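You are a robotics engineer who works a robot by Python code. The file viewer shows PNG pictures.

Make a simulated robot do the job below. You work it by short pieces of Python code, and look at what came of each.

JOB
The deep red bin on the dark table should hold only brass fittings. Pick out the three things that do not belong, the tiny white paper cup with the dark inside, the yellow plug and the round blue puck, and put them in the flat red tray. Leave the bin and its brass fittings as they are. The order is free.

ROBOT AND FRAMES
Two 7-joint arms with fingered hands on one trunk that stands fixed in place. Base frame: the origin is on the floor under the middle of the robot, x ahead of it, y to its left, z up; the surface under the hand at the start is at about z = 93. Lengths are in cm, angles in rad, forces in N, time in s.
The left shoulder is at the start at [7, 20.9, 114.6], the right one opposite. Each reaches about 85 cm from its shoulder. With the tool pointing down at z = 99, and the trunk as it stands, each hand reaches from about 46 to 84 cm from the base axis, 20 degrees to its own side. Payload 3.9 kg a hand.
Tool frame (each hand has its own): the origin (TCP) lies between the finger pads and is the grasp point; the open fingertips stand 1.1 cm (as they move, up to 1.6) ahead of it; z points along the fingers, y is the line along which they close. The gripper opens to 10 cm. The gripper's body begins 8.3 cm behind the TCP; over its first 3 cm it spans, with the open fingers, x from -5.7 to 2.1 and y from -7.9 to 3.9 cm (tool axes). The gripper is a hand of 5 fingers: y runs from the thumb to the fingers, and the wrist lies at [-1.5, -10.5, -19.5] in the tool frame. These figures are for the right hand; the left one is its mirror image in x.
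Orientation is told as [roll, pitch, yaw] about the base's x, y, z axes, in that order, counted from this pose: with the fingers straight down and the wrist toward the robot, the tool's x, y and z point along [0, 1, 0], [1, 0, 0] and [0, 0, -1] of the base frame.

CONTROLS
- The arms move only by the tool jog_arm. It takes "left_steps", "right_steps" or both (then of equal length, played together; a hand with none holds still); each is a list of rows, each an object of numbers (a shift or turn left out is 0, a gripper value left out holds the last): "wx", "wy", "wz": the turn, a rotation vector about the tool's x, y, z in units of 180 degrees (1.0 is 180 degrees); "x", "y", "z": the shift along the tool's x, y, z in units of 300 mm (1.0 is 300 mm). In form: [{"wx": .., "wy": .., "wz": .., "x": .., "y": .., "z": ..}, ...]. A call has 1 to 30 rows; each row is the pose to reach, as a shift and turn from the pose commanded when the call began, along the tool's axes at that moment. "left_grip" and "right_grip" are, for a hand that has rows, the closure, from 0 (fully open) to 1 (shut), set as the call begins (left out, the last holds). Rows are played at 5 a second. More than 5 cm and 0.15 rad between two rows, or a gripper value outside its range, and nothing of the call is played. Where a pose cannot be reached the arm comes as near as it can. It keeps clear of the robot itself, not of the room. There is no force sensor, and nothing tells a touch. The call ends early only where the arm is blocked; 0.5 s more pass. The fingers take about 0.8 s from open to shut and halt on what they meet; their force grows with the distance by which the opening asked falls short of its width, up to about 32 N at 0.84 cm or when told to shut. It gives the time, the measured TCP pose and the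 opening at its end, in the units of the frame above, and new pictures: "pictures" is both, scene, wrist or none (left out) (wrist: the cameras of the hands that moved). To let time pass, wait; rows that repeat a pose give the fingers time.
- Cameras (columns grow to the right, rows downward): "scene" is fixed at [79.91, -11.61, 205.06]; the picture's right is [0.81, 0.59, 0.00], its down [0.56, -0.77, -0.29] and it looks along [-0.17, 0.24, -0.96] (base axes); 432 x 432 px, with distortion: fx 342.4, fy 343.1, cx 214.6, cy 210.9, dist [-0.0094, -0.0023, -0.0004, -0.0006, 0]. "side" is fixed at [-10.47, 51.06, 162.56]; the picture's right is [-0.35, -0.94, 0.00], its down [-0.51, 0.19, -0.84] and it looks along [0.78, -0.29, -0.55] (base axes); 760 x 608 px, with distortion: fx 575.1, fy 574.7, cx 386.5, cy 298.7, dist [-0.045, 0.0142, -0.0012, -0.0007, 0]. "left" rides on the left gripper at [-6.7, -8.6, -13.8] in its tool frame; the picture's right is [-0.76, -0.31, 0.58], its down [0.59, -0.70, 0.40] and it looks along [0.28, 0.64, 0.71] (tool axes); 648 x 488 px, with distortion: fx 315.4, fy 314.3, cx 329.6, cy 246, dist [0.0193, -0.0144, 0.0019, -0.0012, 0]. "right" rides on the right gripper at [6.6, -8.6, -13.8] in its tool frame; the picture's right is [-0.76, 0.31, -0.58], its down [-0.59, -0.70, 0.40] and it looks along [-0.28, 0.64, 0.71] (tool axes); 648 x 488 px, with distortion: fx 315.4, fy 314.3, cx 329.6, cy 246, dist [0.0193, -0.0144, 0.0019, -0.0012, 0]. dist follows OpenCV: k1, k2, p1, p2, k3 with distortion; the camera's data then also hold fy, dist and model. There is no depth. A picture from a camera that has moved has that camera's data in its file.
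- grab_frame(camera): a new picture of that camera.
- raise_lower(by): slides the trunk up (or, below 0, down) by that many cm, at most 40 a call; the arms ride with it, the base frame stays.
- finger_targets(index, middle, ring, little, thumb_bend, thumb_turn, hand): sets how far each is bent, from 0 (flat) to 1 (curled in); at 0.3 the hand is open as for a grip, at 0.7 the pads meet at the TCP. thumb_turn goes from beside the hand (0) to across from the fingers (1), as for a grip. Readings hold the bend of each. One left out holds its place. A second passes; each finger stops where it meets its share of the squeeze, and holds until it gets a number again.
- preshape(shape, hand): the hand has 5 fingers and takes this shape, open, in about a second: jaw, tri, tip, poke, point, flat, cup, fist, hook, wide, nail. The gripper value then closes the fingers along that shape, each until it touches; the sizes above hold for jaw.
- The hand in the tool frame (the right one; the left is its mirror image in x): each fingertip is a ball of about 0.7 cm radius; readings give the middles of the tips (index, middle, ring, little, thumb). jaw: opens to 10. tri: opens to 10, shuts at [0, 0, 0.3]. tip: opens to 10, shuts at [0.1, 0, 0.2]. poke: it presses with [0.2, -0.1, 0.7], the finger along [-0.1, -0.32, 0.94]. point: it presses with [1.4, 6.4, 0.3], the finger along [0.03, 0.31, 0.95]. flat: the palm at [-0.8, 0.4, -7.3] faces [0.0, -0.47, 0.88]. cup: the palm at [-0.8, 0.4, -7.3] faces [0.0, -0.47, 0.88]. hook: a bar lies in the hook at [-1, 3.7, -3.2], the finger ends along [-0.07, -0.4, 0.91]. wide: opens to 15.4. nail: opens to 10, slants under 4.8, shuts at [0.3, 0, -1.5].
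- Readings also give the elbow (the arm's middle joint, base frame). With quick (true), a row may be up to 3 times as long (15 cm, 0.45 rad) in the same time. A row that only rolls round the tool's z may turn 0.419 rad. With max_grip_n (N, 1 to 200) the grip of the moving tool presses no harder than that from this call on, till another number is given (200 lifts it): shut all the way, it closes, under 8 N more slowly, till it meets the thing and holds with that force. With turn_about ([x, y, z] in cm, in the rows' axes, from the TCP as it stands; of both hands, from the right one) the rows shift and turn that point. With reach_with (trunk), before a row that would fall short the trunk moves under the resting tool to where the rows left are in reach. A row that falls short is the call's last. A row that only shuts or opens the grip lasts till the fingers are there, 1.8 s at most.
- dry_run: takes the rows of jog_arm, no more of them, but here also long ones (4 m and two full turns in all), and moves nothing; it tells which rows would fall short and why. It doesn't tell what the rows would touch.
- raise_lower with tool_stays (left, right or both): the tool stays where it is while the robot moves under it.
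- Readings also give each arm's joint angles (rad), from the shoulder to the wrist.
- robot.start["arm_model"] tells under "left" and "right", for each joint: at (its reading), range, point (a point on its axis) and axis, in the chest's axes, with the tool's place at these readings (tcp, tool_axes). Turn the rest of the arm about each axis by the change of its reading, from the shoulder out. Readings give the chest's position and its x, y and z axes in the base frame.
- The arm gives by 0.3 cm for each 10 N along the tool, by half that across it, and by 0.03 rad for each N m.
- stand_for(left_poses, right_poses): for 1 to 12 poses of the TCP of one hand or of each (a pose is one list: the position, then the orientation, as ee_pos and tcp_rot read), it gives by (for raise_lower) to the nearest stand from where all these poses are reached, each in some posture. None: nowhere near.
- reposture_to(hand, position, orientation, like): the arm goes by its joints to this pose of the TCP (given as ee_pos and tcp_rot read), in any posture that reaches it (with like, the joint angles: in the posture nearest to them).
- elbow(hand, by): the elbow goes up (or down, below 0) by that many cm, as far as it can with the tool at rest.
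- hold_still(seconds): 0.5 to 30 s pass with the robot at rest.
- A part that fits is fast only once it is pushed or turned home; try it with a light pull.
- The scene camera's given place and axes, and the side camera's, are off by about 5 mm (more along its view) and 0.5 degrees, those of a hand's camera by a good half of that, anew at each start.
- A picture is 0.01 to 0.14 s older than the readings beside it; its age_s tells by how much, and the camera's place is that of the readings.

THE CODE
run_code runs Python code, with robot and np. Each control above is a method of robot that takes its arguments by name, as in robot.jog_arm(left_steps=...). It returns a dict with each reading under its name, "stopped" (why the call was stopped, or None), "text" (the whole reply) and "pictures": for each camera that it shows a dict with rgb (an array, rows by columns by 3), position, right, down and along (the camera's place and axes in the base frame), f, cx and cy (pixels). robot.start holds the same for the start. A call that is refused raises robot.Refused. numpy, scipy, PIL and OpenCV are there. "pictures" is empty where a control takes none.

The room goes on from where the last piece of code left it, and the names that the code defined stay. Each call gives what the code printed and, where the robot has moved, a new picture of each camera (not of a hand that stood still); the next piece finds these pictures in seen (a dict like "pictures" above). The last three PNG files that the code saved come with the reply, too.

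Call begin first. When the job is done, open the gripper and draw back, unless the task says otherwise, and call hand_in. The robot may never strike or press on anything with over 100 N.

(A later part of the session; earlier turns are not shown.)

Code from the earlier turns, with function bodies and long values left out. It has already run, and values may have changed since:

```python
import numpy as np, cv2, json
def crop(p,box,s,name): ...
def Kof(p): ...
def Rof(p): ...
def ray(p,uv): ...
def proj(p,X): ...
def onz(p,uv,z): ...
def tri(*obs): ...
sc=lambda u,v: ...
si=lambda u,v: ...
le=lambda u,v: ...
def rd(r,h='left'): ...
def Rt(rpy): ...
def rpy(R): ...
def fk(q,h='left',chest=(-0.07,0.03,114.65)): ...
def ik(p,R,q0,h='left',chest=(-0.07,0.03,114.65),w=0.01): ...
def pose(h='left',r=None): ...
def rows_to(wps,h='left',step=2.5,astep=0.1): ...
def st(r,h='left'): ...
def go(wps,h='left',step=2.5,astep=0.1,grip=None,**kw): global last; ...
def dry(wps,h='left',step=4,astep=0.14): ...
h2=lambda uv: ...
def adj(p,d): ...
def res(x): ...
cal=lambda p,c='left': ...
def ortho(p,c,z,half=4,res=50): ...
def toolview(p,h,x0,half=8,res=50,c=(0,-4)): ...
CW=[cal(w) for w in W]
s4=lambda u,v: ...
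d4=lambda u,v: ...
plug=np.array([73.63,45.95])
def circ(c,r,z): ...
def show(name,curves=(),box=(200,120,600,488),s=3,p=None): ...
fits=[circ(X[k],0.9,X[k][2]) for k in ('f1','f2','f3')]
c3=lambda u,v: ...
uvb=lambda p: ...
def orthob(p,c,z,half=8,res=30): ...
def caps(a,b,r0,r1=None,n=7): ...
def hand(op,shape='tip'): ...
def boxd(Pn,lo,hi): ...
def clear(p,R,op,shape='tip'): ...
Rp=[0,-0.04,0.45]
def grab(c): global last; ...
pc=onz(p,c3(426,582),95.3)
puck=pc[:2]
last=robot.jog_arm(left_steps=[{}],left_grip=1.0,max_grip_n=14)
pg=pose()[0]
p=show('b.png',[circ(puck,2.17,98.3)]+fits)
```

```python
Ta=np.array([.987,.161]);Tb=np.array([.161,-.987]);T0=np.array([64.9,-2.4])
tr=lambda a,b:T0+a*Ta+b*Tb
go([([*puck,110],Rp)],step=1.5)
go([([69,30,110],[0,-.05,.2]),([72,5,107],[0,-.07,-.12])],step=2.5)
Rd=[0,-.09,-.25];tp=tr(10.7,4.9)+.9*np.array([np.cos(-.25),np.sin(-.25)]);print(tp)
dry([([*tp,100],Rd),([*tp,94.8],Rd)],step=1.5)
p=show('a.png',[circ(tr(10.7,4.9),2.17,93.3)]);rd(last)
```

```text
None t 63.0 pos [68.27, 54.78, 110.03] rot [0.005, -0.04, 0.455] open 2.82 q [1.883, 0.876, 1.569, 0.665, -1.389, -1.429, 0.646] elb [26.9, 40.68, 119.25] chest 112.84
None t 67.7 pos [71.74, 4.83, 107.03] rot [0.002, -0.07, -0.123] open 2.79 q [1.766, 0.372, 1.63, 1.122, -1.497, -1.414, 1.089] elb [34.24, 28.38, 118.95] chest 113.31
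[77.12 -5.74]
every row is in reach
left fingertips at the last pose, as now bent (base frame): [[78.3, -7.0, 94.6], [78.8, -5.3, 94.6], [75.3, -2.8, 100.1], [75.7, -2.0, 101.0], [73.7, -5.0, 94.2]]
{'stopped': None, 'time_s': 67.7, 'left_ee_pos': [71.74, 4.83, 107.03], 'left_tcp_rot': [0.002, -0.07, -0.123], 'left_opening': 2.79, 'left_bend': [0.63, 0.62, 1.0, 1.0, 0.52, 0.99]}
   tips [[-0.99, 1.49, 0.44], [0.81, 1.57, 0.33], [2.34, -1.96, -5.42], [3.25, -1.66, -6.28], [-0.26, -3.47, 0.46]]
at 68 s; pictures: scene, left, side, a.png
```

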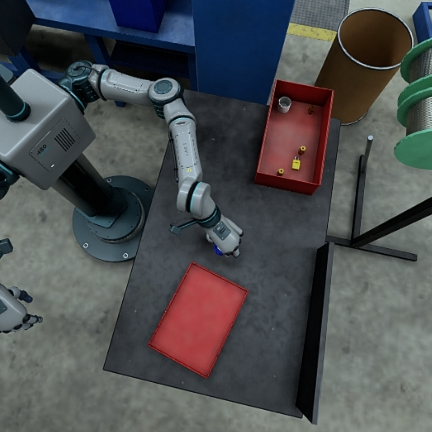

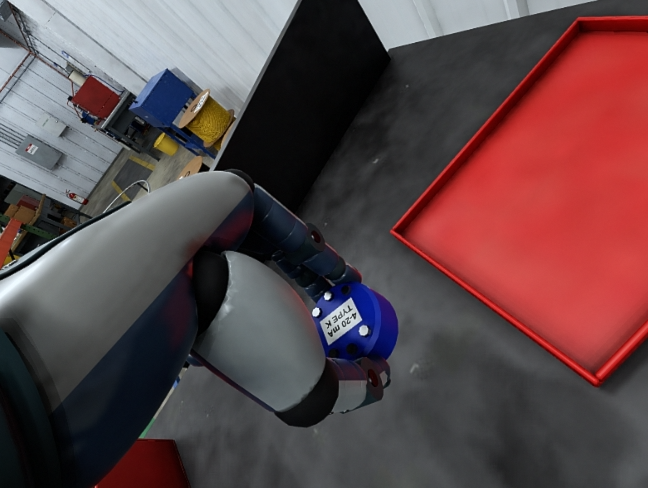

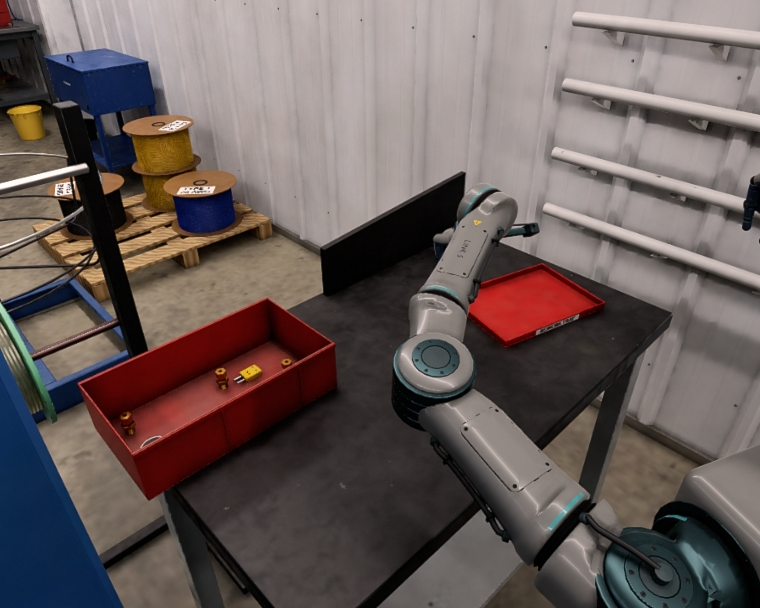

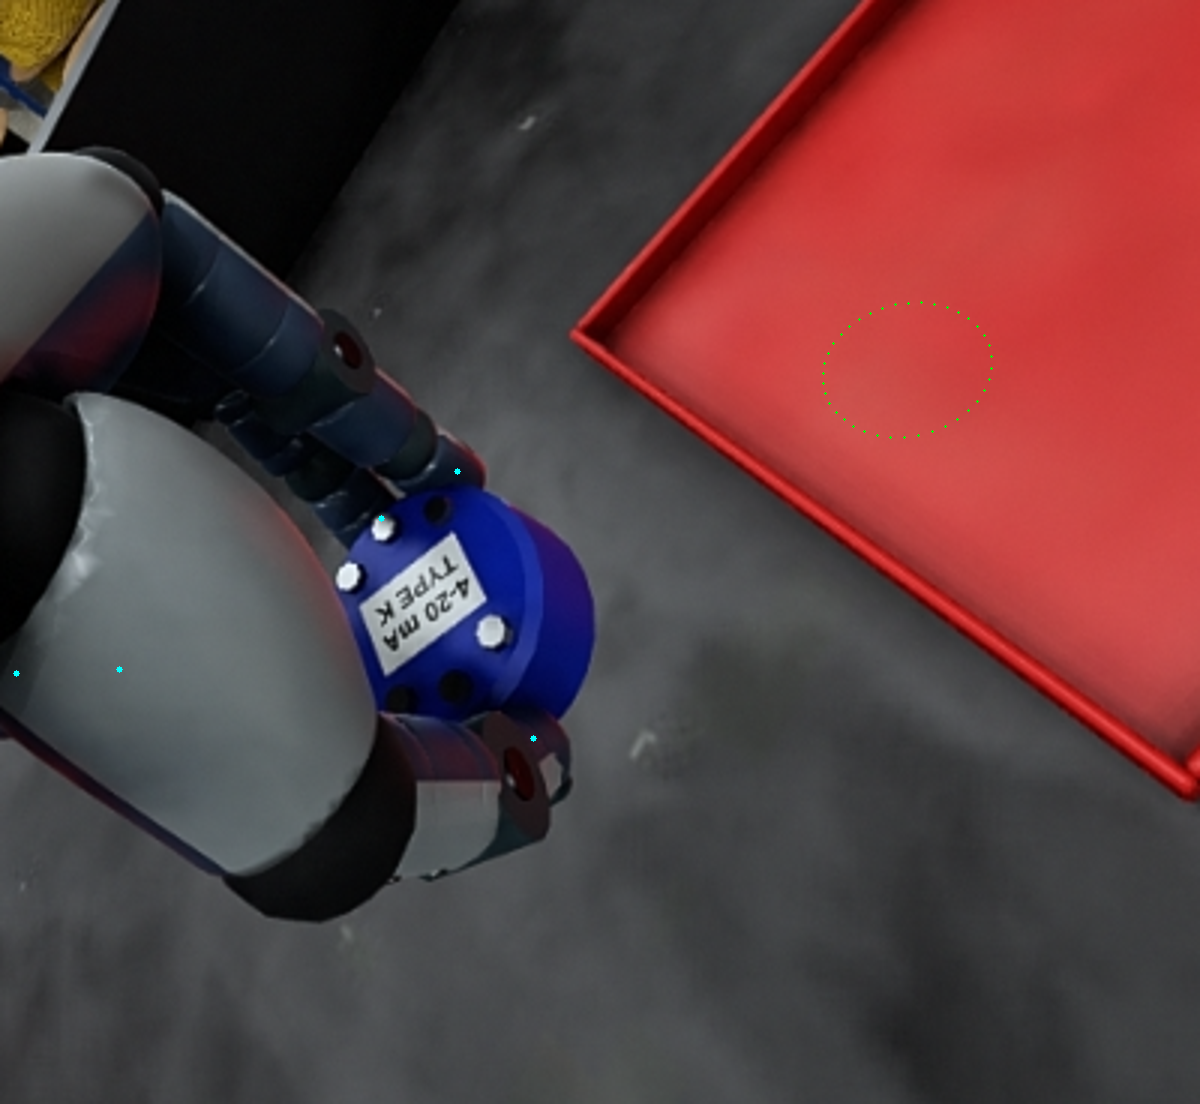

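```python
def vert(p,top,bot,z):
    a=onz(p,top,z);o,d=ray(p,bot);t=((a-o)[:2]@d[:2])/(d[:2]@d[:2]);return a,o+t*d
print(vert(p,c3(585,333),c3(614,346),94.75))
print(tri((p,c3(570,334)),(CW[0],h2((795,361))),(CW[1],h2((541,496)))))
go([([*tp,100],Rd),([*tp,97],Rd)],step=1.5)
p=show('a.png',[circ(tr(10.7,4.9),2.17,93.3)],box=(200,40,648,488),s=3);rd(last)
```

```text
(array([84.03,  0.46, 94.75]), array([84.04,  0.05, 93.17]))
(array([84.18,  0.89, 95.08]), array([0.04, 0.02, 0.03]))
None t 70.5 pos [77.11, -5.68, 97.1] rot [-0.005, -0.088, -0.255] open 2.79 q [1.606, -0.187, 1.58, 0.316, -1.492, -1.045, 0.604] elb [34.81, 12.38, 114.53] chest 113.32
{'stopped': None, 'time_s': 70.5, 'left_ee_pos': [77.11, -5.68, 97.1], 'left_tcp_rot': [-0.005, -0.088, -0.255], 'left_opening': 2.79, 'left_bend': [0.63, 0.62, 1.0, 1.0, 0.54, 1.0]}
   tips [[-0.99, 1.49, 0.44], [0.85, 1.65, 0.41], [2.34, -1.96, -5.42], [3.25, -1.66, -6.28], [0.05, -3.48, 0.29]]
at 70 s; pictures: scene, left, side, a.png
```

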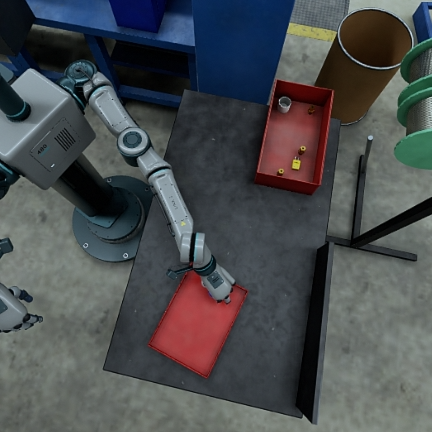

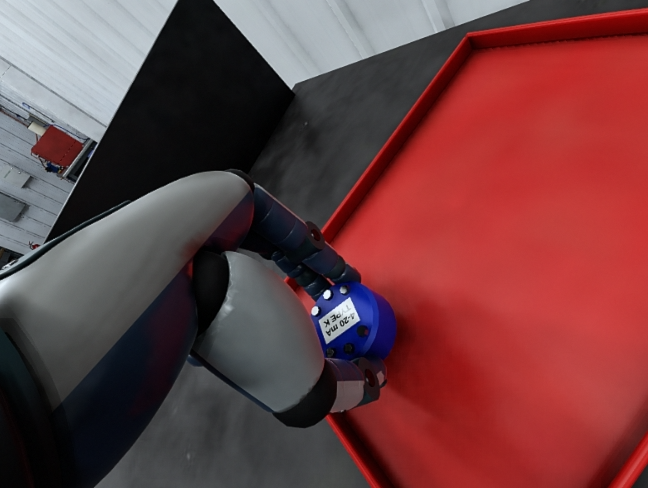

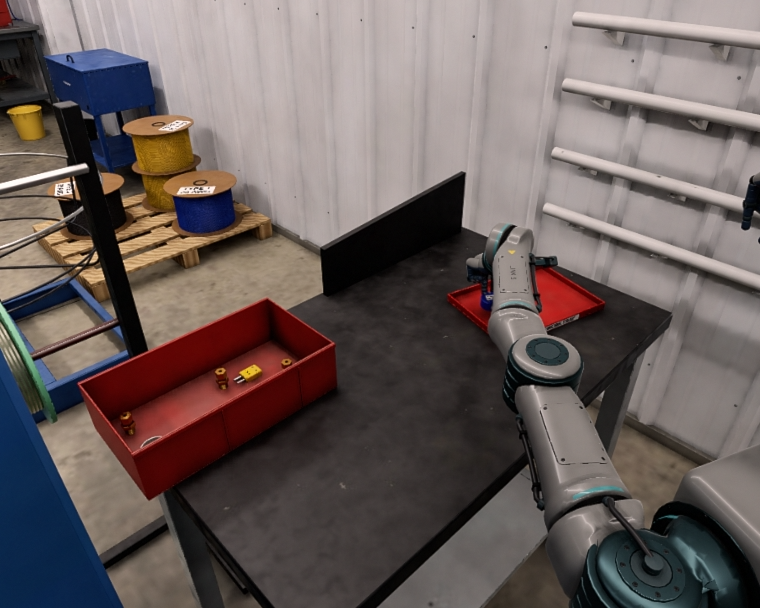

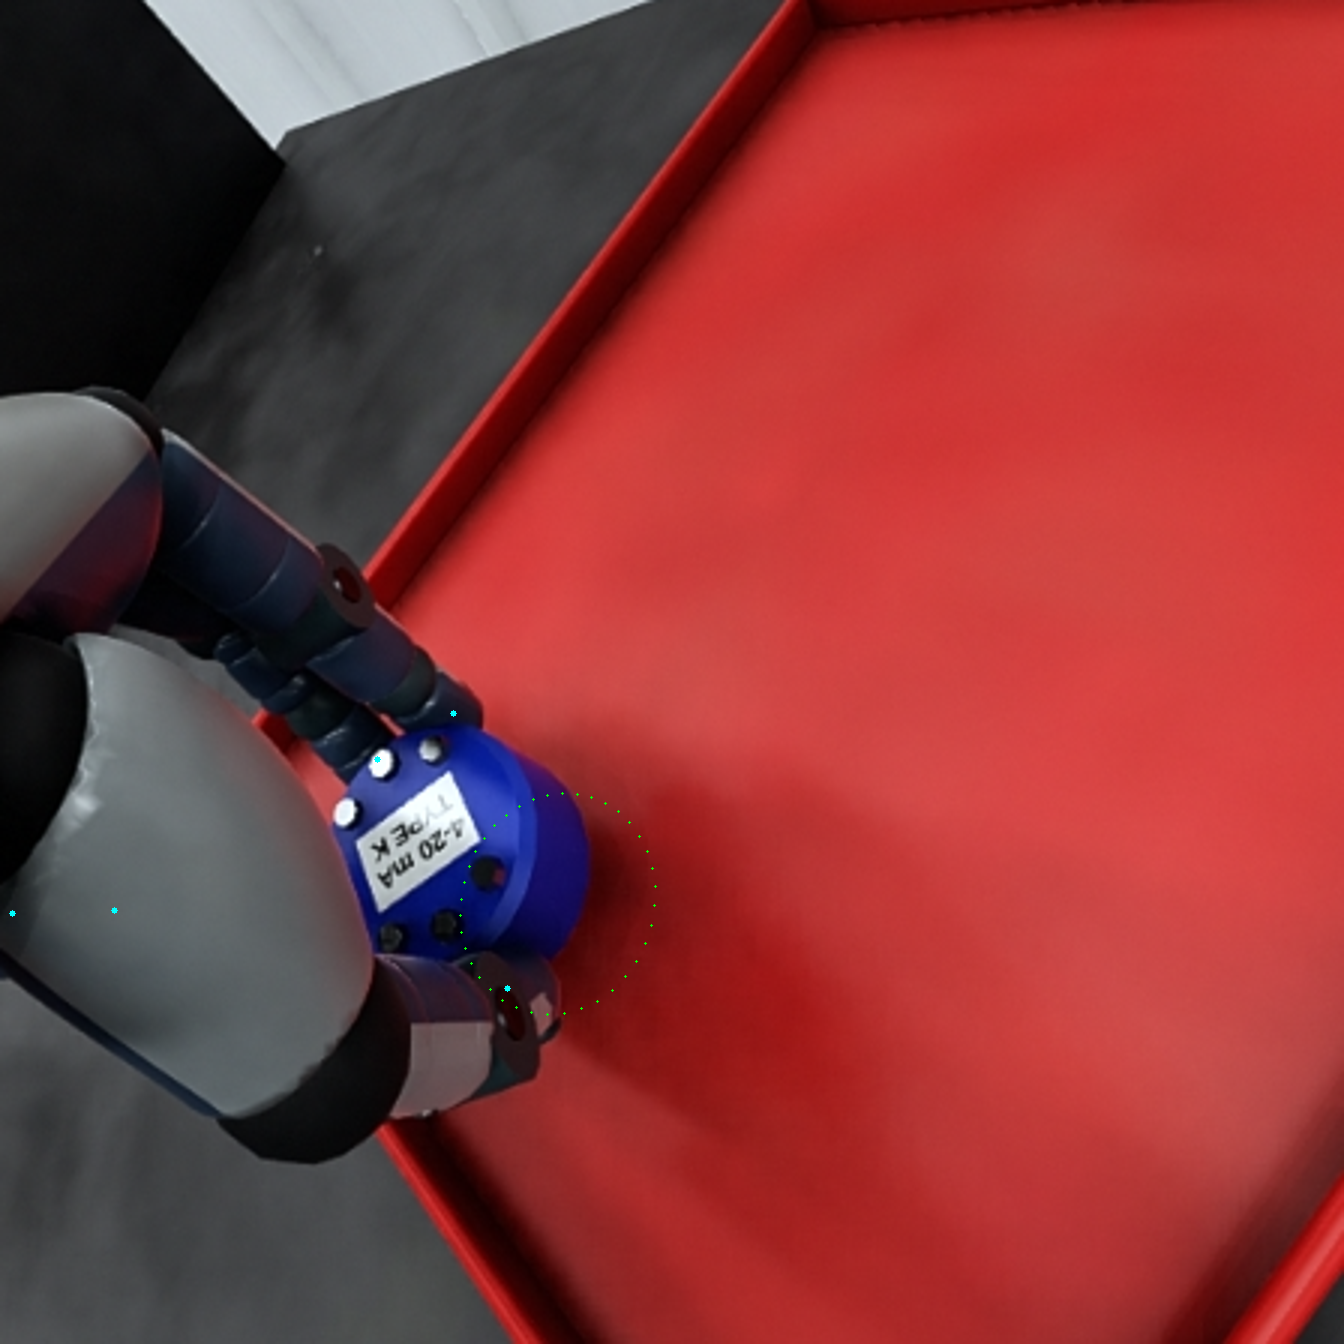

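```python
go([([*tp,95.6],Rd),([*tp,94.92],Rd),([*tp,94.92],Rd)],step=0.35)
p=show('a.png',[circ(tr(10.7,4.9),2.17,93.3)]);rd(last)
last=robot.jog_arm(left_steps=[{},{},{}],left_grip=0.32);rd(last)
go([([*tp,97.5],Rd),([tp[0]-1.5,tp[1]+1,102],Rd)],step=1.0)
p=show('b.png',[circ(tr(10.7,4.9),2.17,95.3)])
```

```text
None t 72.3 pos [77.01, -5.77, 95.12] rot [-0.002, -0.091, -0.246] open 2.79 q [1.578, -0.182, 1.545, 0.333, -1.506, -1.009, 0.625] elb [34.91, 12.74, 113.82] chest 113.49
{'stopped': None, 'time_s': 72.3, 'left_ee_pos': [77.01, -5.77, 95.12], 'left_tcp_rot': [-0.002, -0.091, -0.246], 'left_opening': 2.79, 'left_bend': [0.63, 0.62, 1.0, 1.0, 0.54, 0.99]}
   tips [[-0.99, 1.49, 0.44], [0.85, 1.65, 0.41], [2.34, -1.96, -5.42], [3.25, -1.66, -6.28], [-0.05, -3.4, 0.32]]
{'stopped': None, 'time_s': 74.0, 'left_ee_pos': [76.99, -5.69, 95.0], 'left_tcp_rot': [-0.003, -0.09, -0.246], 'left_opening': 7.48, 'left_bend': [0.43, 0.43, 0.94, 0.96, 0.36, 0.99]}
   tips [[-0.75, 4.01, 0.44], [0.83, 4.1, 0.5], [2.31, -1.62, -4.08], [3.29, -1.66, -4.86], [-0.01, -5.03, 0.41]]
None t 76.2 pos [75.74, -4.79, 101.95] rot [0.003, -0.095, -0.246] open 6.75 q [1.679, -0.016, 1.595, 0.627, -1.525, -1.169, 0.799] elb [35.78, 17.45, 117.02] chest 113.49
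at 76 s; pictures: scene, left, side, a.png, b.png
```

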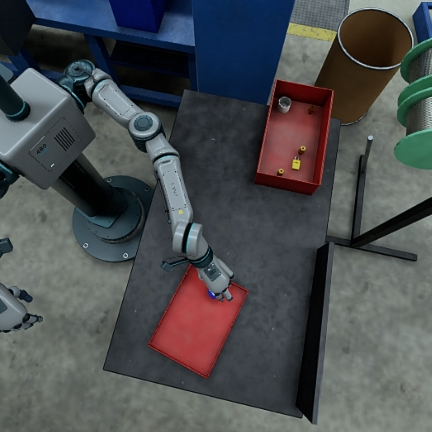

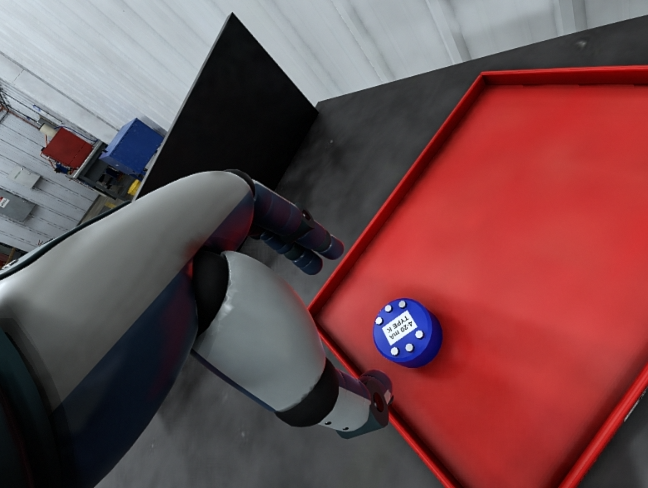

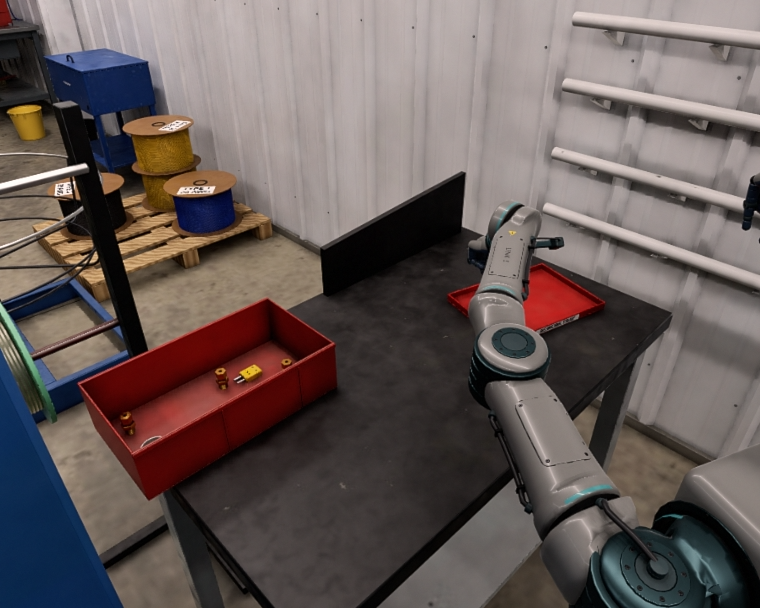

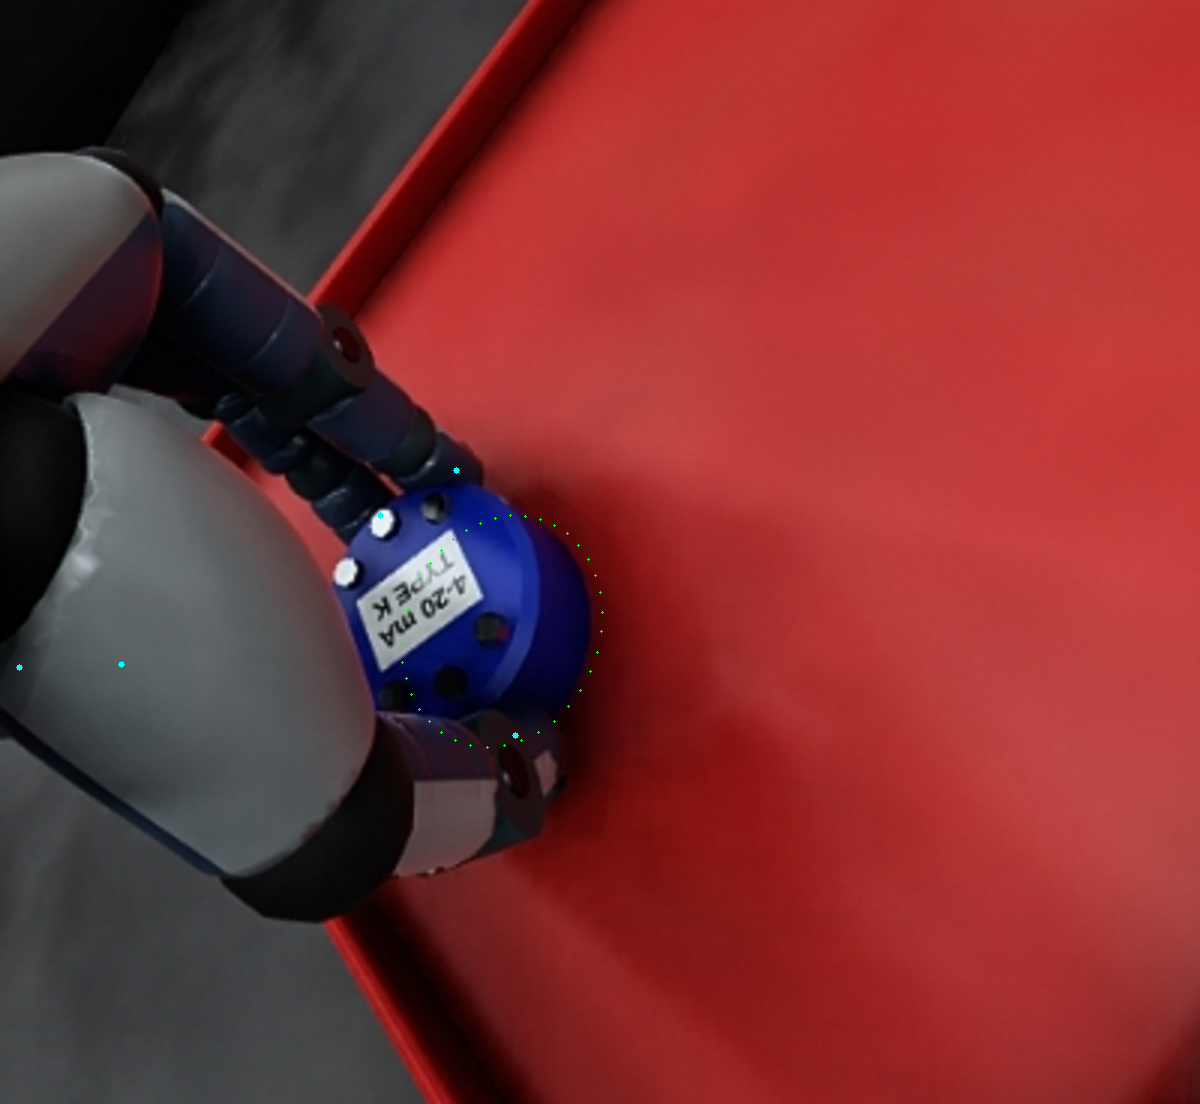

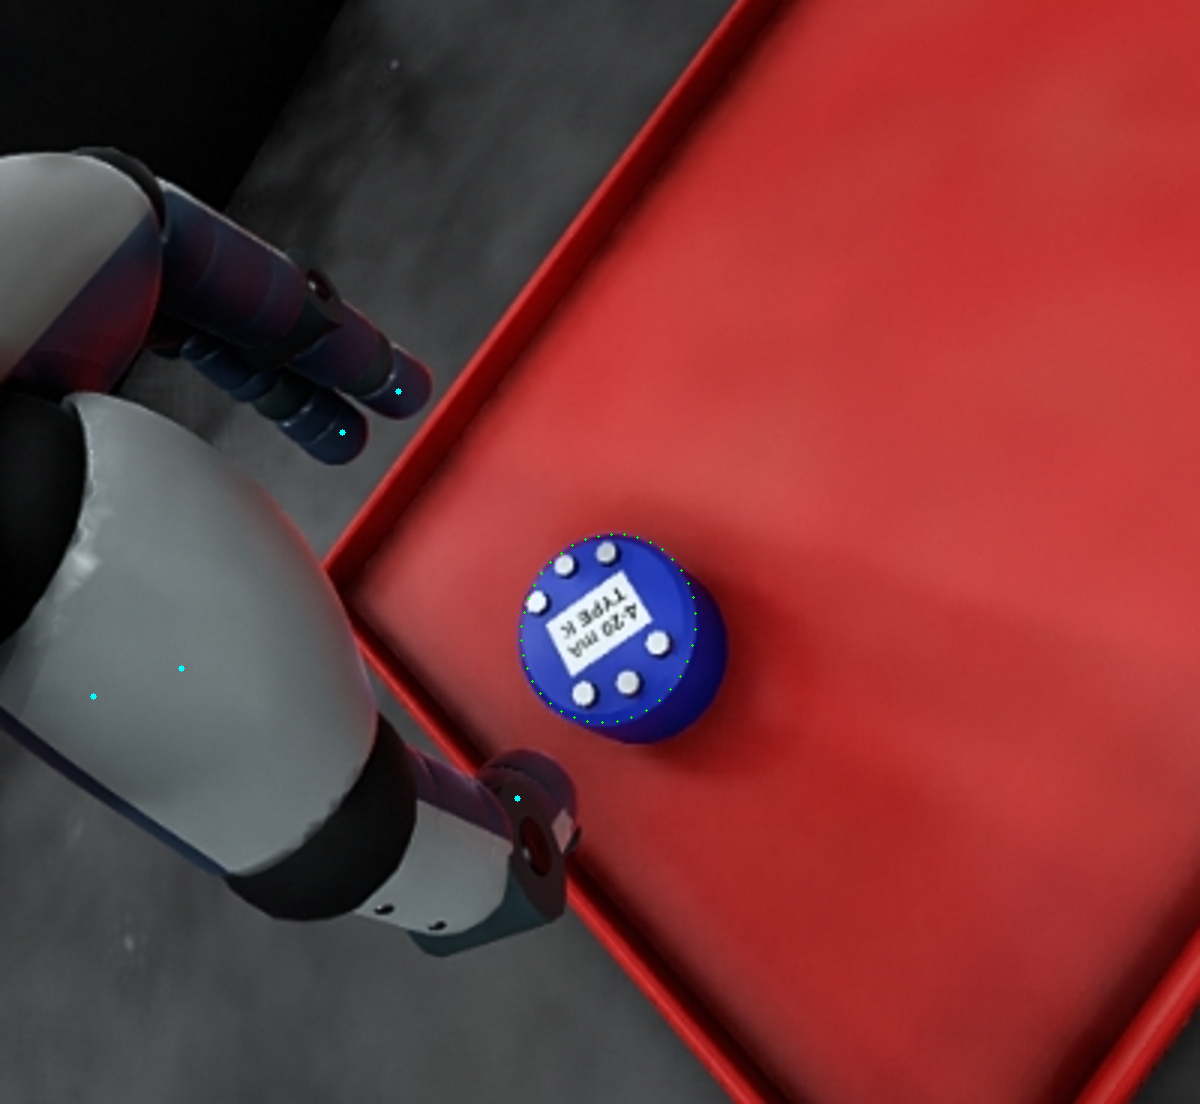

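```python
go([([70,3,109],[0,-.05,-.15]),([68,25,111],[0,0,.2])],step=3)
last=robot.preshape(shape='tip',hand='left')
last=robot.jog_arm(left_steps=[{}],left_grip=0.6);rd(last)
q0=np.array(last['left_joint angles'])
for ro in (0,.1,.15,.2):
    R=Rt([ro,0,.43]);pp=np.r_[plug,94.15]-R@[0,0,.33]
    q,e=ik(pp,R,q0,chest=(-.07,.03,113.5));print(ro,clear(pp,R,4.0),q,round(e,2))
Rg=[.13,0,.43]
go([([*plug,110],Rg)],step=3)
def rect(c,yaw,a,b,z):
    t=np.linspace(-1,1,10);L=np.array([(a*i,b*s) for i in t for s in (-1,1)]+[(a*s,b*i) for i in t for s in (-1,1)])
    c_,s_=np.cos(yaw),np.sin(yaw);return np.c_[L@np.array([[c_,s_],[-s_,c_]])+c[:2],np.full(len(L),z)]
p=show('a.png',[rect(plug,.43,1.25,1.75,94.5)]+fits)
```

```text
None t 79.1 pos [68.13, 24.95, 111.04] rot [0.0, 0.008, 0.194] open 6.75 q [1.909, 0.764, 1.553, 1.286, -1.328, -1.632, 1.211] elb [28.89, 38.76, 120.75] chest 113.46
{'stopped': None, 'time_s': 81.9, 'left_ee_pos': [68.12, 24.95, 111.06], 'left_tcp_rot': [0.002, 0.008, 0.194], 'left_opening': 3.81, 'left_bend': [0.59, 0.92, 0.94, 0.96, 0.54, 1.0]}
   tips [[-0.09, 2.06, 0.34], [0.76, -1.18, -3.32], [2.34, -1.61, -4.12], [3.29, -1.66, -4.86], [0.0, -2.61, 0.15]]
0 {'near': 4.03, 'far': 2.43, 'left': 20.05, 'right': 3.55, 'f1': 15.58, 'f2': 0.53, 'f3': 2.7} [ 1.61  0.76  1.5   0.71 -1.49 -1.14  0.78] 0.0
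0.1 {'near': 3.4, 'far': 2.42, 'left': 20.9, 'right': 2.38, 'f1': 16.12, 'f2': 1.01, 'f3': 2.31} [ 1.63  0.71  1.45  0.7  -1.54 -1.18  0.82] 0.0
0.15 {'near': 3.06, 'far': 2.42, 'left': 21.33, 'right': 1.85, 'f1': 16.4, 'f2': 1.26, 'f3': 2.12} [ 1.63  0.69  1.43  0.68 -1.56 -1.2   0.83] 0.0
0.2 {'near': 2.71, 'far': 2.42, 'left': 21.61, 'right': 1.37, 'f1': 16.68, 'f2': 1.5, 'f3': 1.92} [ 1.64  0.66  1.41  0.67 -1.58 -1.22  0.84] 0.0
None t 84.1 pos [73.5, 46.1, 109.86] rot [0.129, -0.001, 0.43] open 3.78 q [1.829, 0.463, 1.613, 0.258, -1.496, -1.452, 0.602] elb [33.22, 31.0, 120.74] chest 113.69
at 84 s; pictures: scene, left, side, a.png
```

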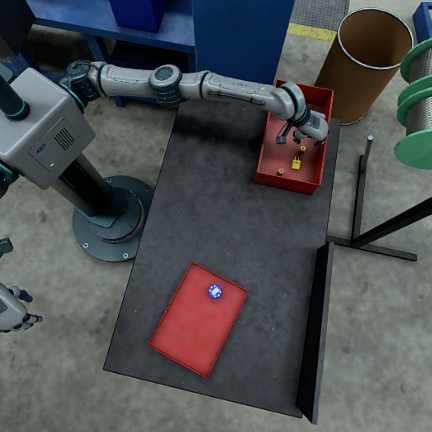

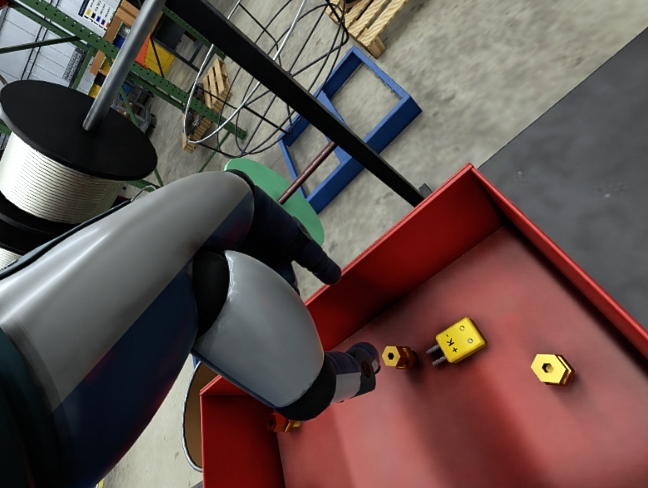

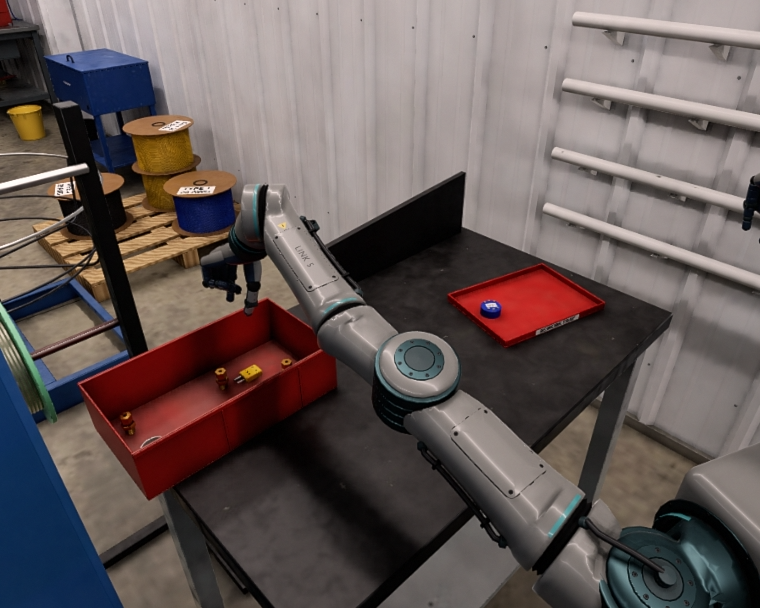

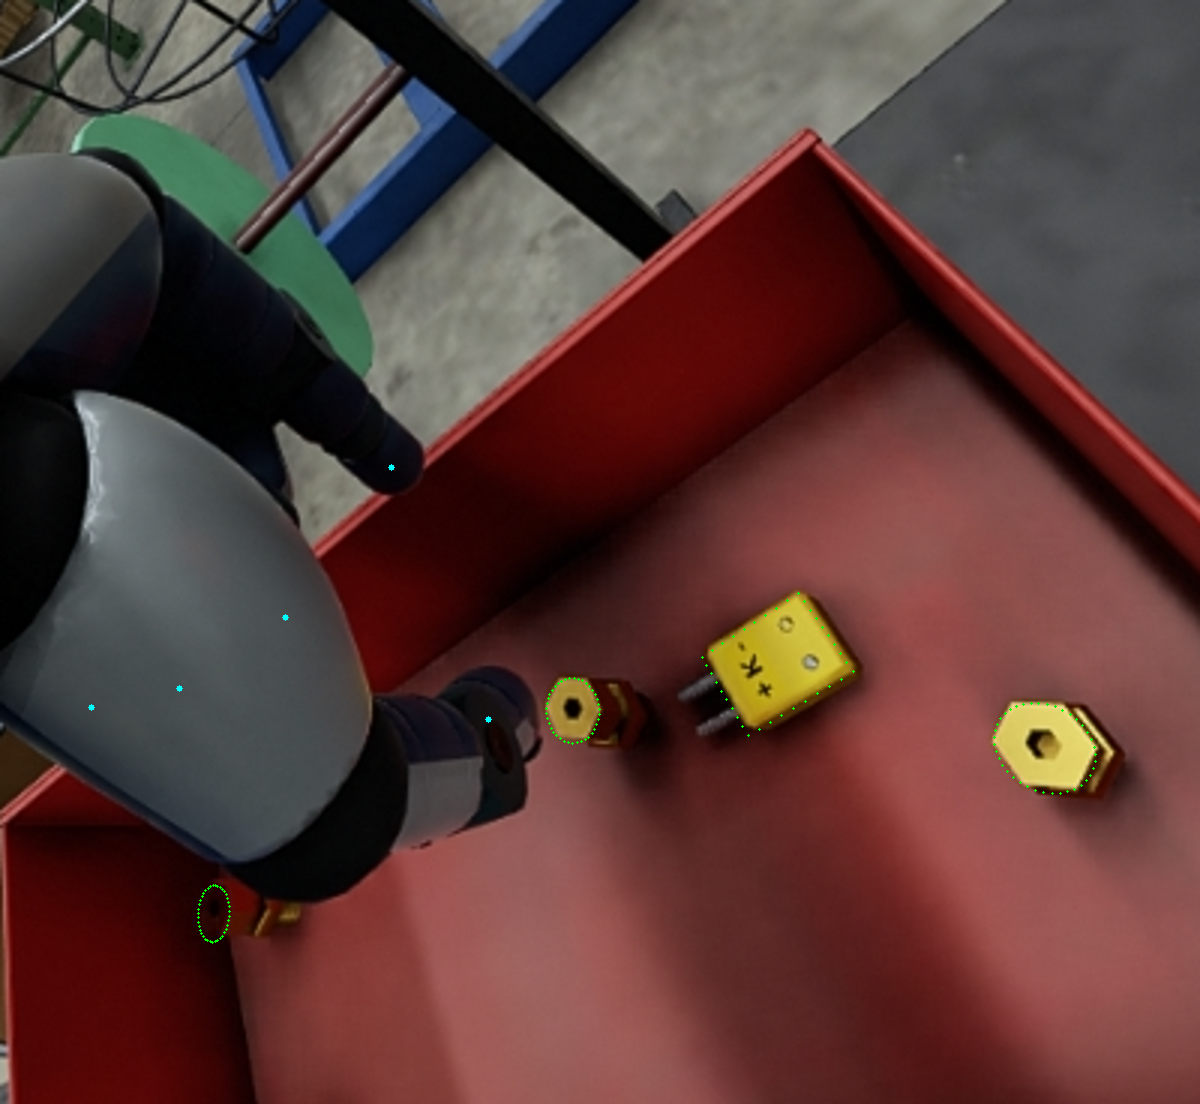

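```python
def gp(g,n=1,**kw):
    global last
    last=robot.jog_arm(left_steps=[{}]*n,left_grip=g,**kw);print(g,last['time_s'],last['left_opening'],last['left_bend'],last['left_fingertips'][0],last['left_fingertips'][4])
for g_,f in [(.45,14),(.56,14),(1,6),(.56,14),(1,14),(.56,14)]:
    gp(g_,3,max_grip_n=f)
```

```text
0.45 85.1 5.54 [0.47, 0.91, 0.94, 0.96, 0.48, 1.0] [0.06, 3.35, 0.38] [0.0, -3.57, 0.32]
0.56 86.5 3.95 [0.51, 0.91, 0.94, 0.96, 0.52, 1.0] [-0.02, 2.92, 0.39] [0.02, -3.05, 0.33]
1 89.4 0.01 [0.72, 0.92, 0.96, 0.99, 0.7, 1.0] [-0.16, 0.49, 0.12] [-0.01, -0.68, 0.34]
0.56 95.1 3.55 [0.5, 0.91, 0.93, 0.96, 0.52, 1.0] [-0.08, 2.92, 0.41] [0.06, -2.96, 0.33]
1 100.8 0.02 [0.71, 0.91, 0.94, 0.96, 0.7, 1.0] [-0.18, 0.5, 0.09] [-0.14, -0.69, 0.39]
0.56 106.3 3.43 [0.5, 0.91, 0.94, 0.96, 0.53, 1.0] [0.02, 2.92, 0.4] [-0.08, -2.96, 0.37]
at 107 s; pictures: scene, left, side
```

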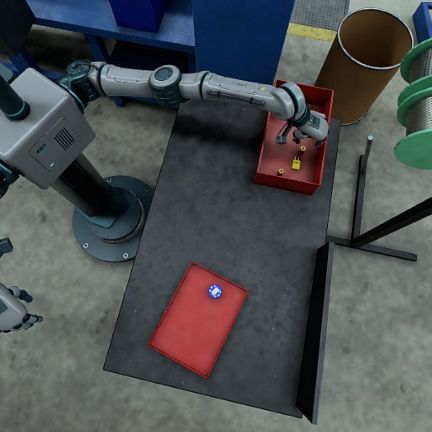

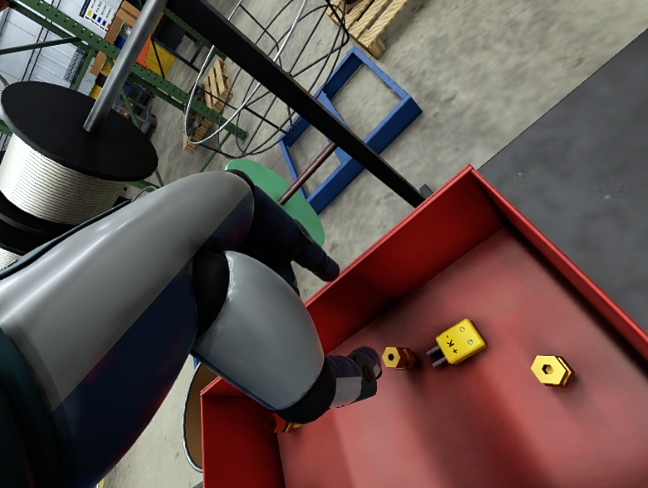

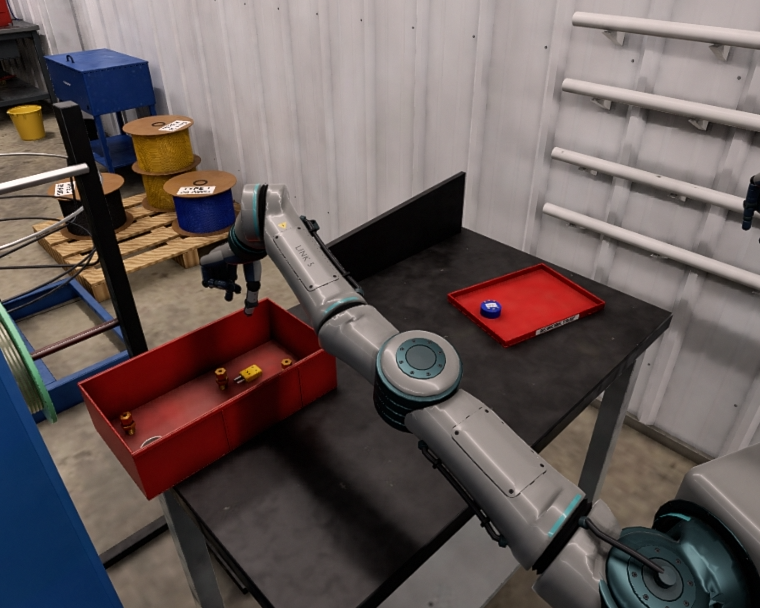

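```python
pl=np.r_[plug,94.15]-Rt(Rg)@[0,0,.37];print(pl)
go([([pl[0],pl[1],100],Rg)],step=1.5)
p=show('a.png',[rect(plug,.43,1.25,1.75,94.5)]+fits)
go([([pl[0],pl[1],96.3],Rg)],step=.7)
p=show('b.png',[rect(plug,.43,1.25,1.75,94.5)]+fits)
crop(grab('side'),(130,270,360,470),5,'c.png')
```

```text
[73.65 45.91 94.52]
None t 110.3 pos [73.73, 46.06, 100.02] rot [0.129, -0.002, 0.43] open 3.43 q [1.702, 0.682, 1.492, 0.658, -1.527, -1.304, 0.799] elb [31.22, 36.79, 116.65] chest 113.69
None t 112.8 pos [73.62, 45.71, 96.35] rot [0.13, -0.002, 0.428] open 3.43 q [1.651, 0.709, 1.48, 0.709, -1.562, -1.244, 0.833] elb [30.77, 37.62, 114.86] chest 113.53
at 114 s; pictures: scene, left, side, a.png, b.png, c.png
```

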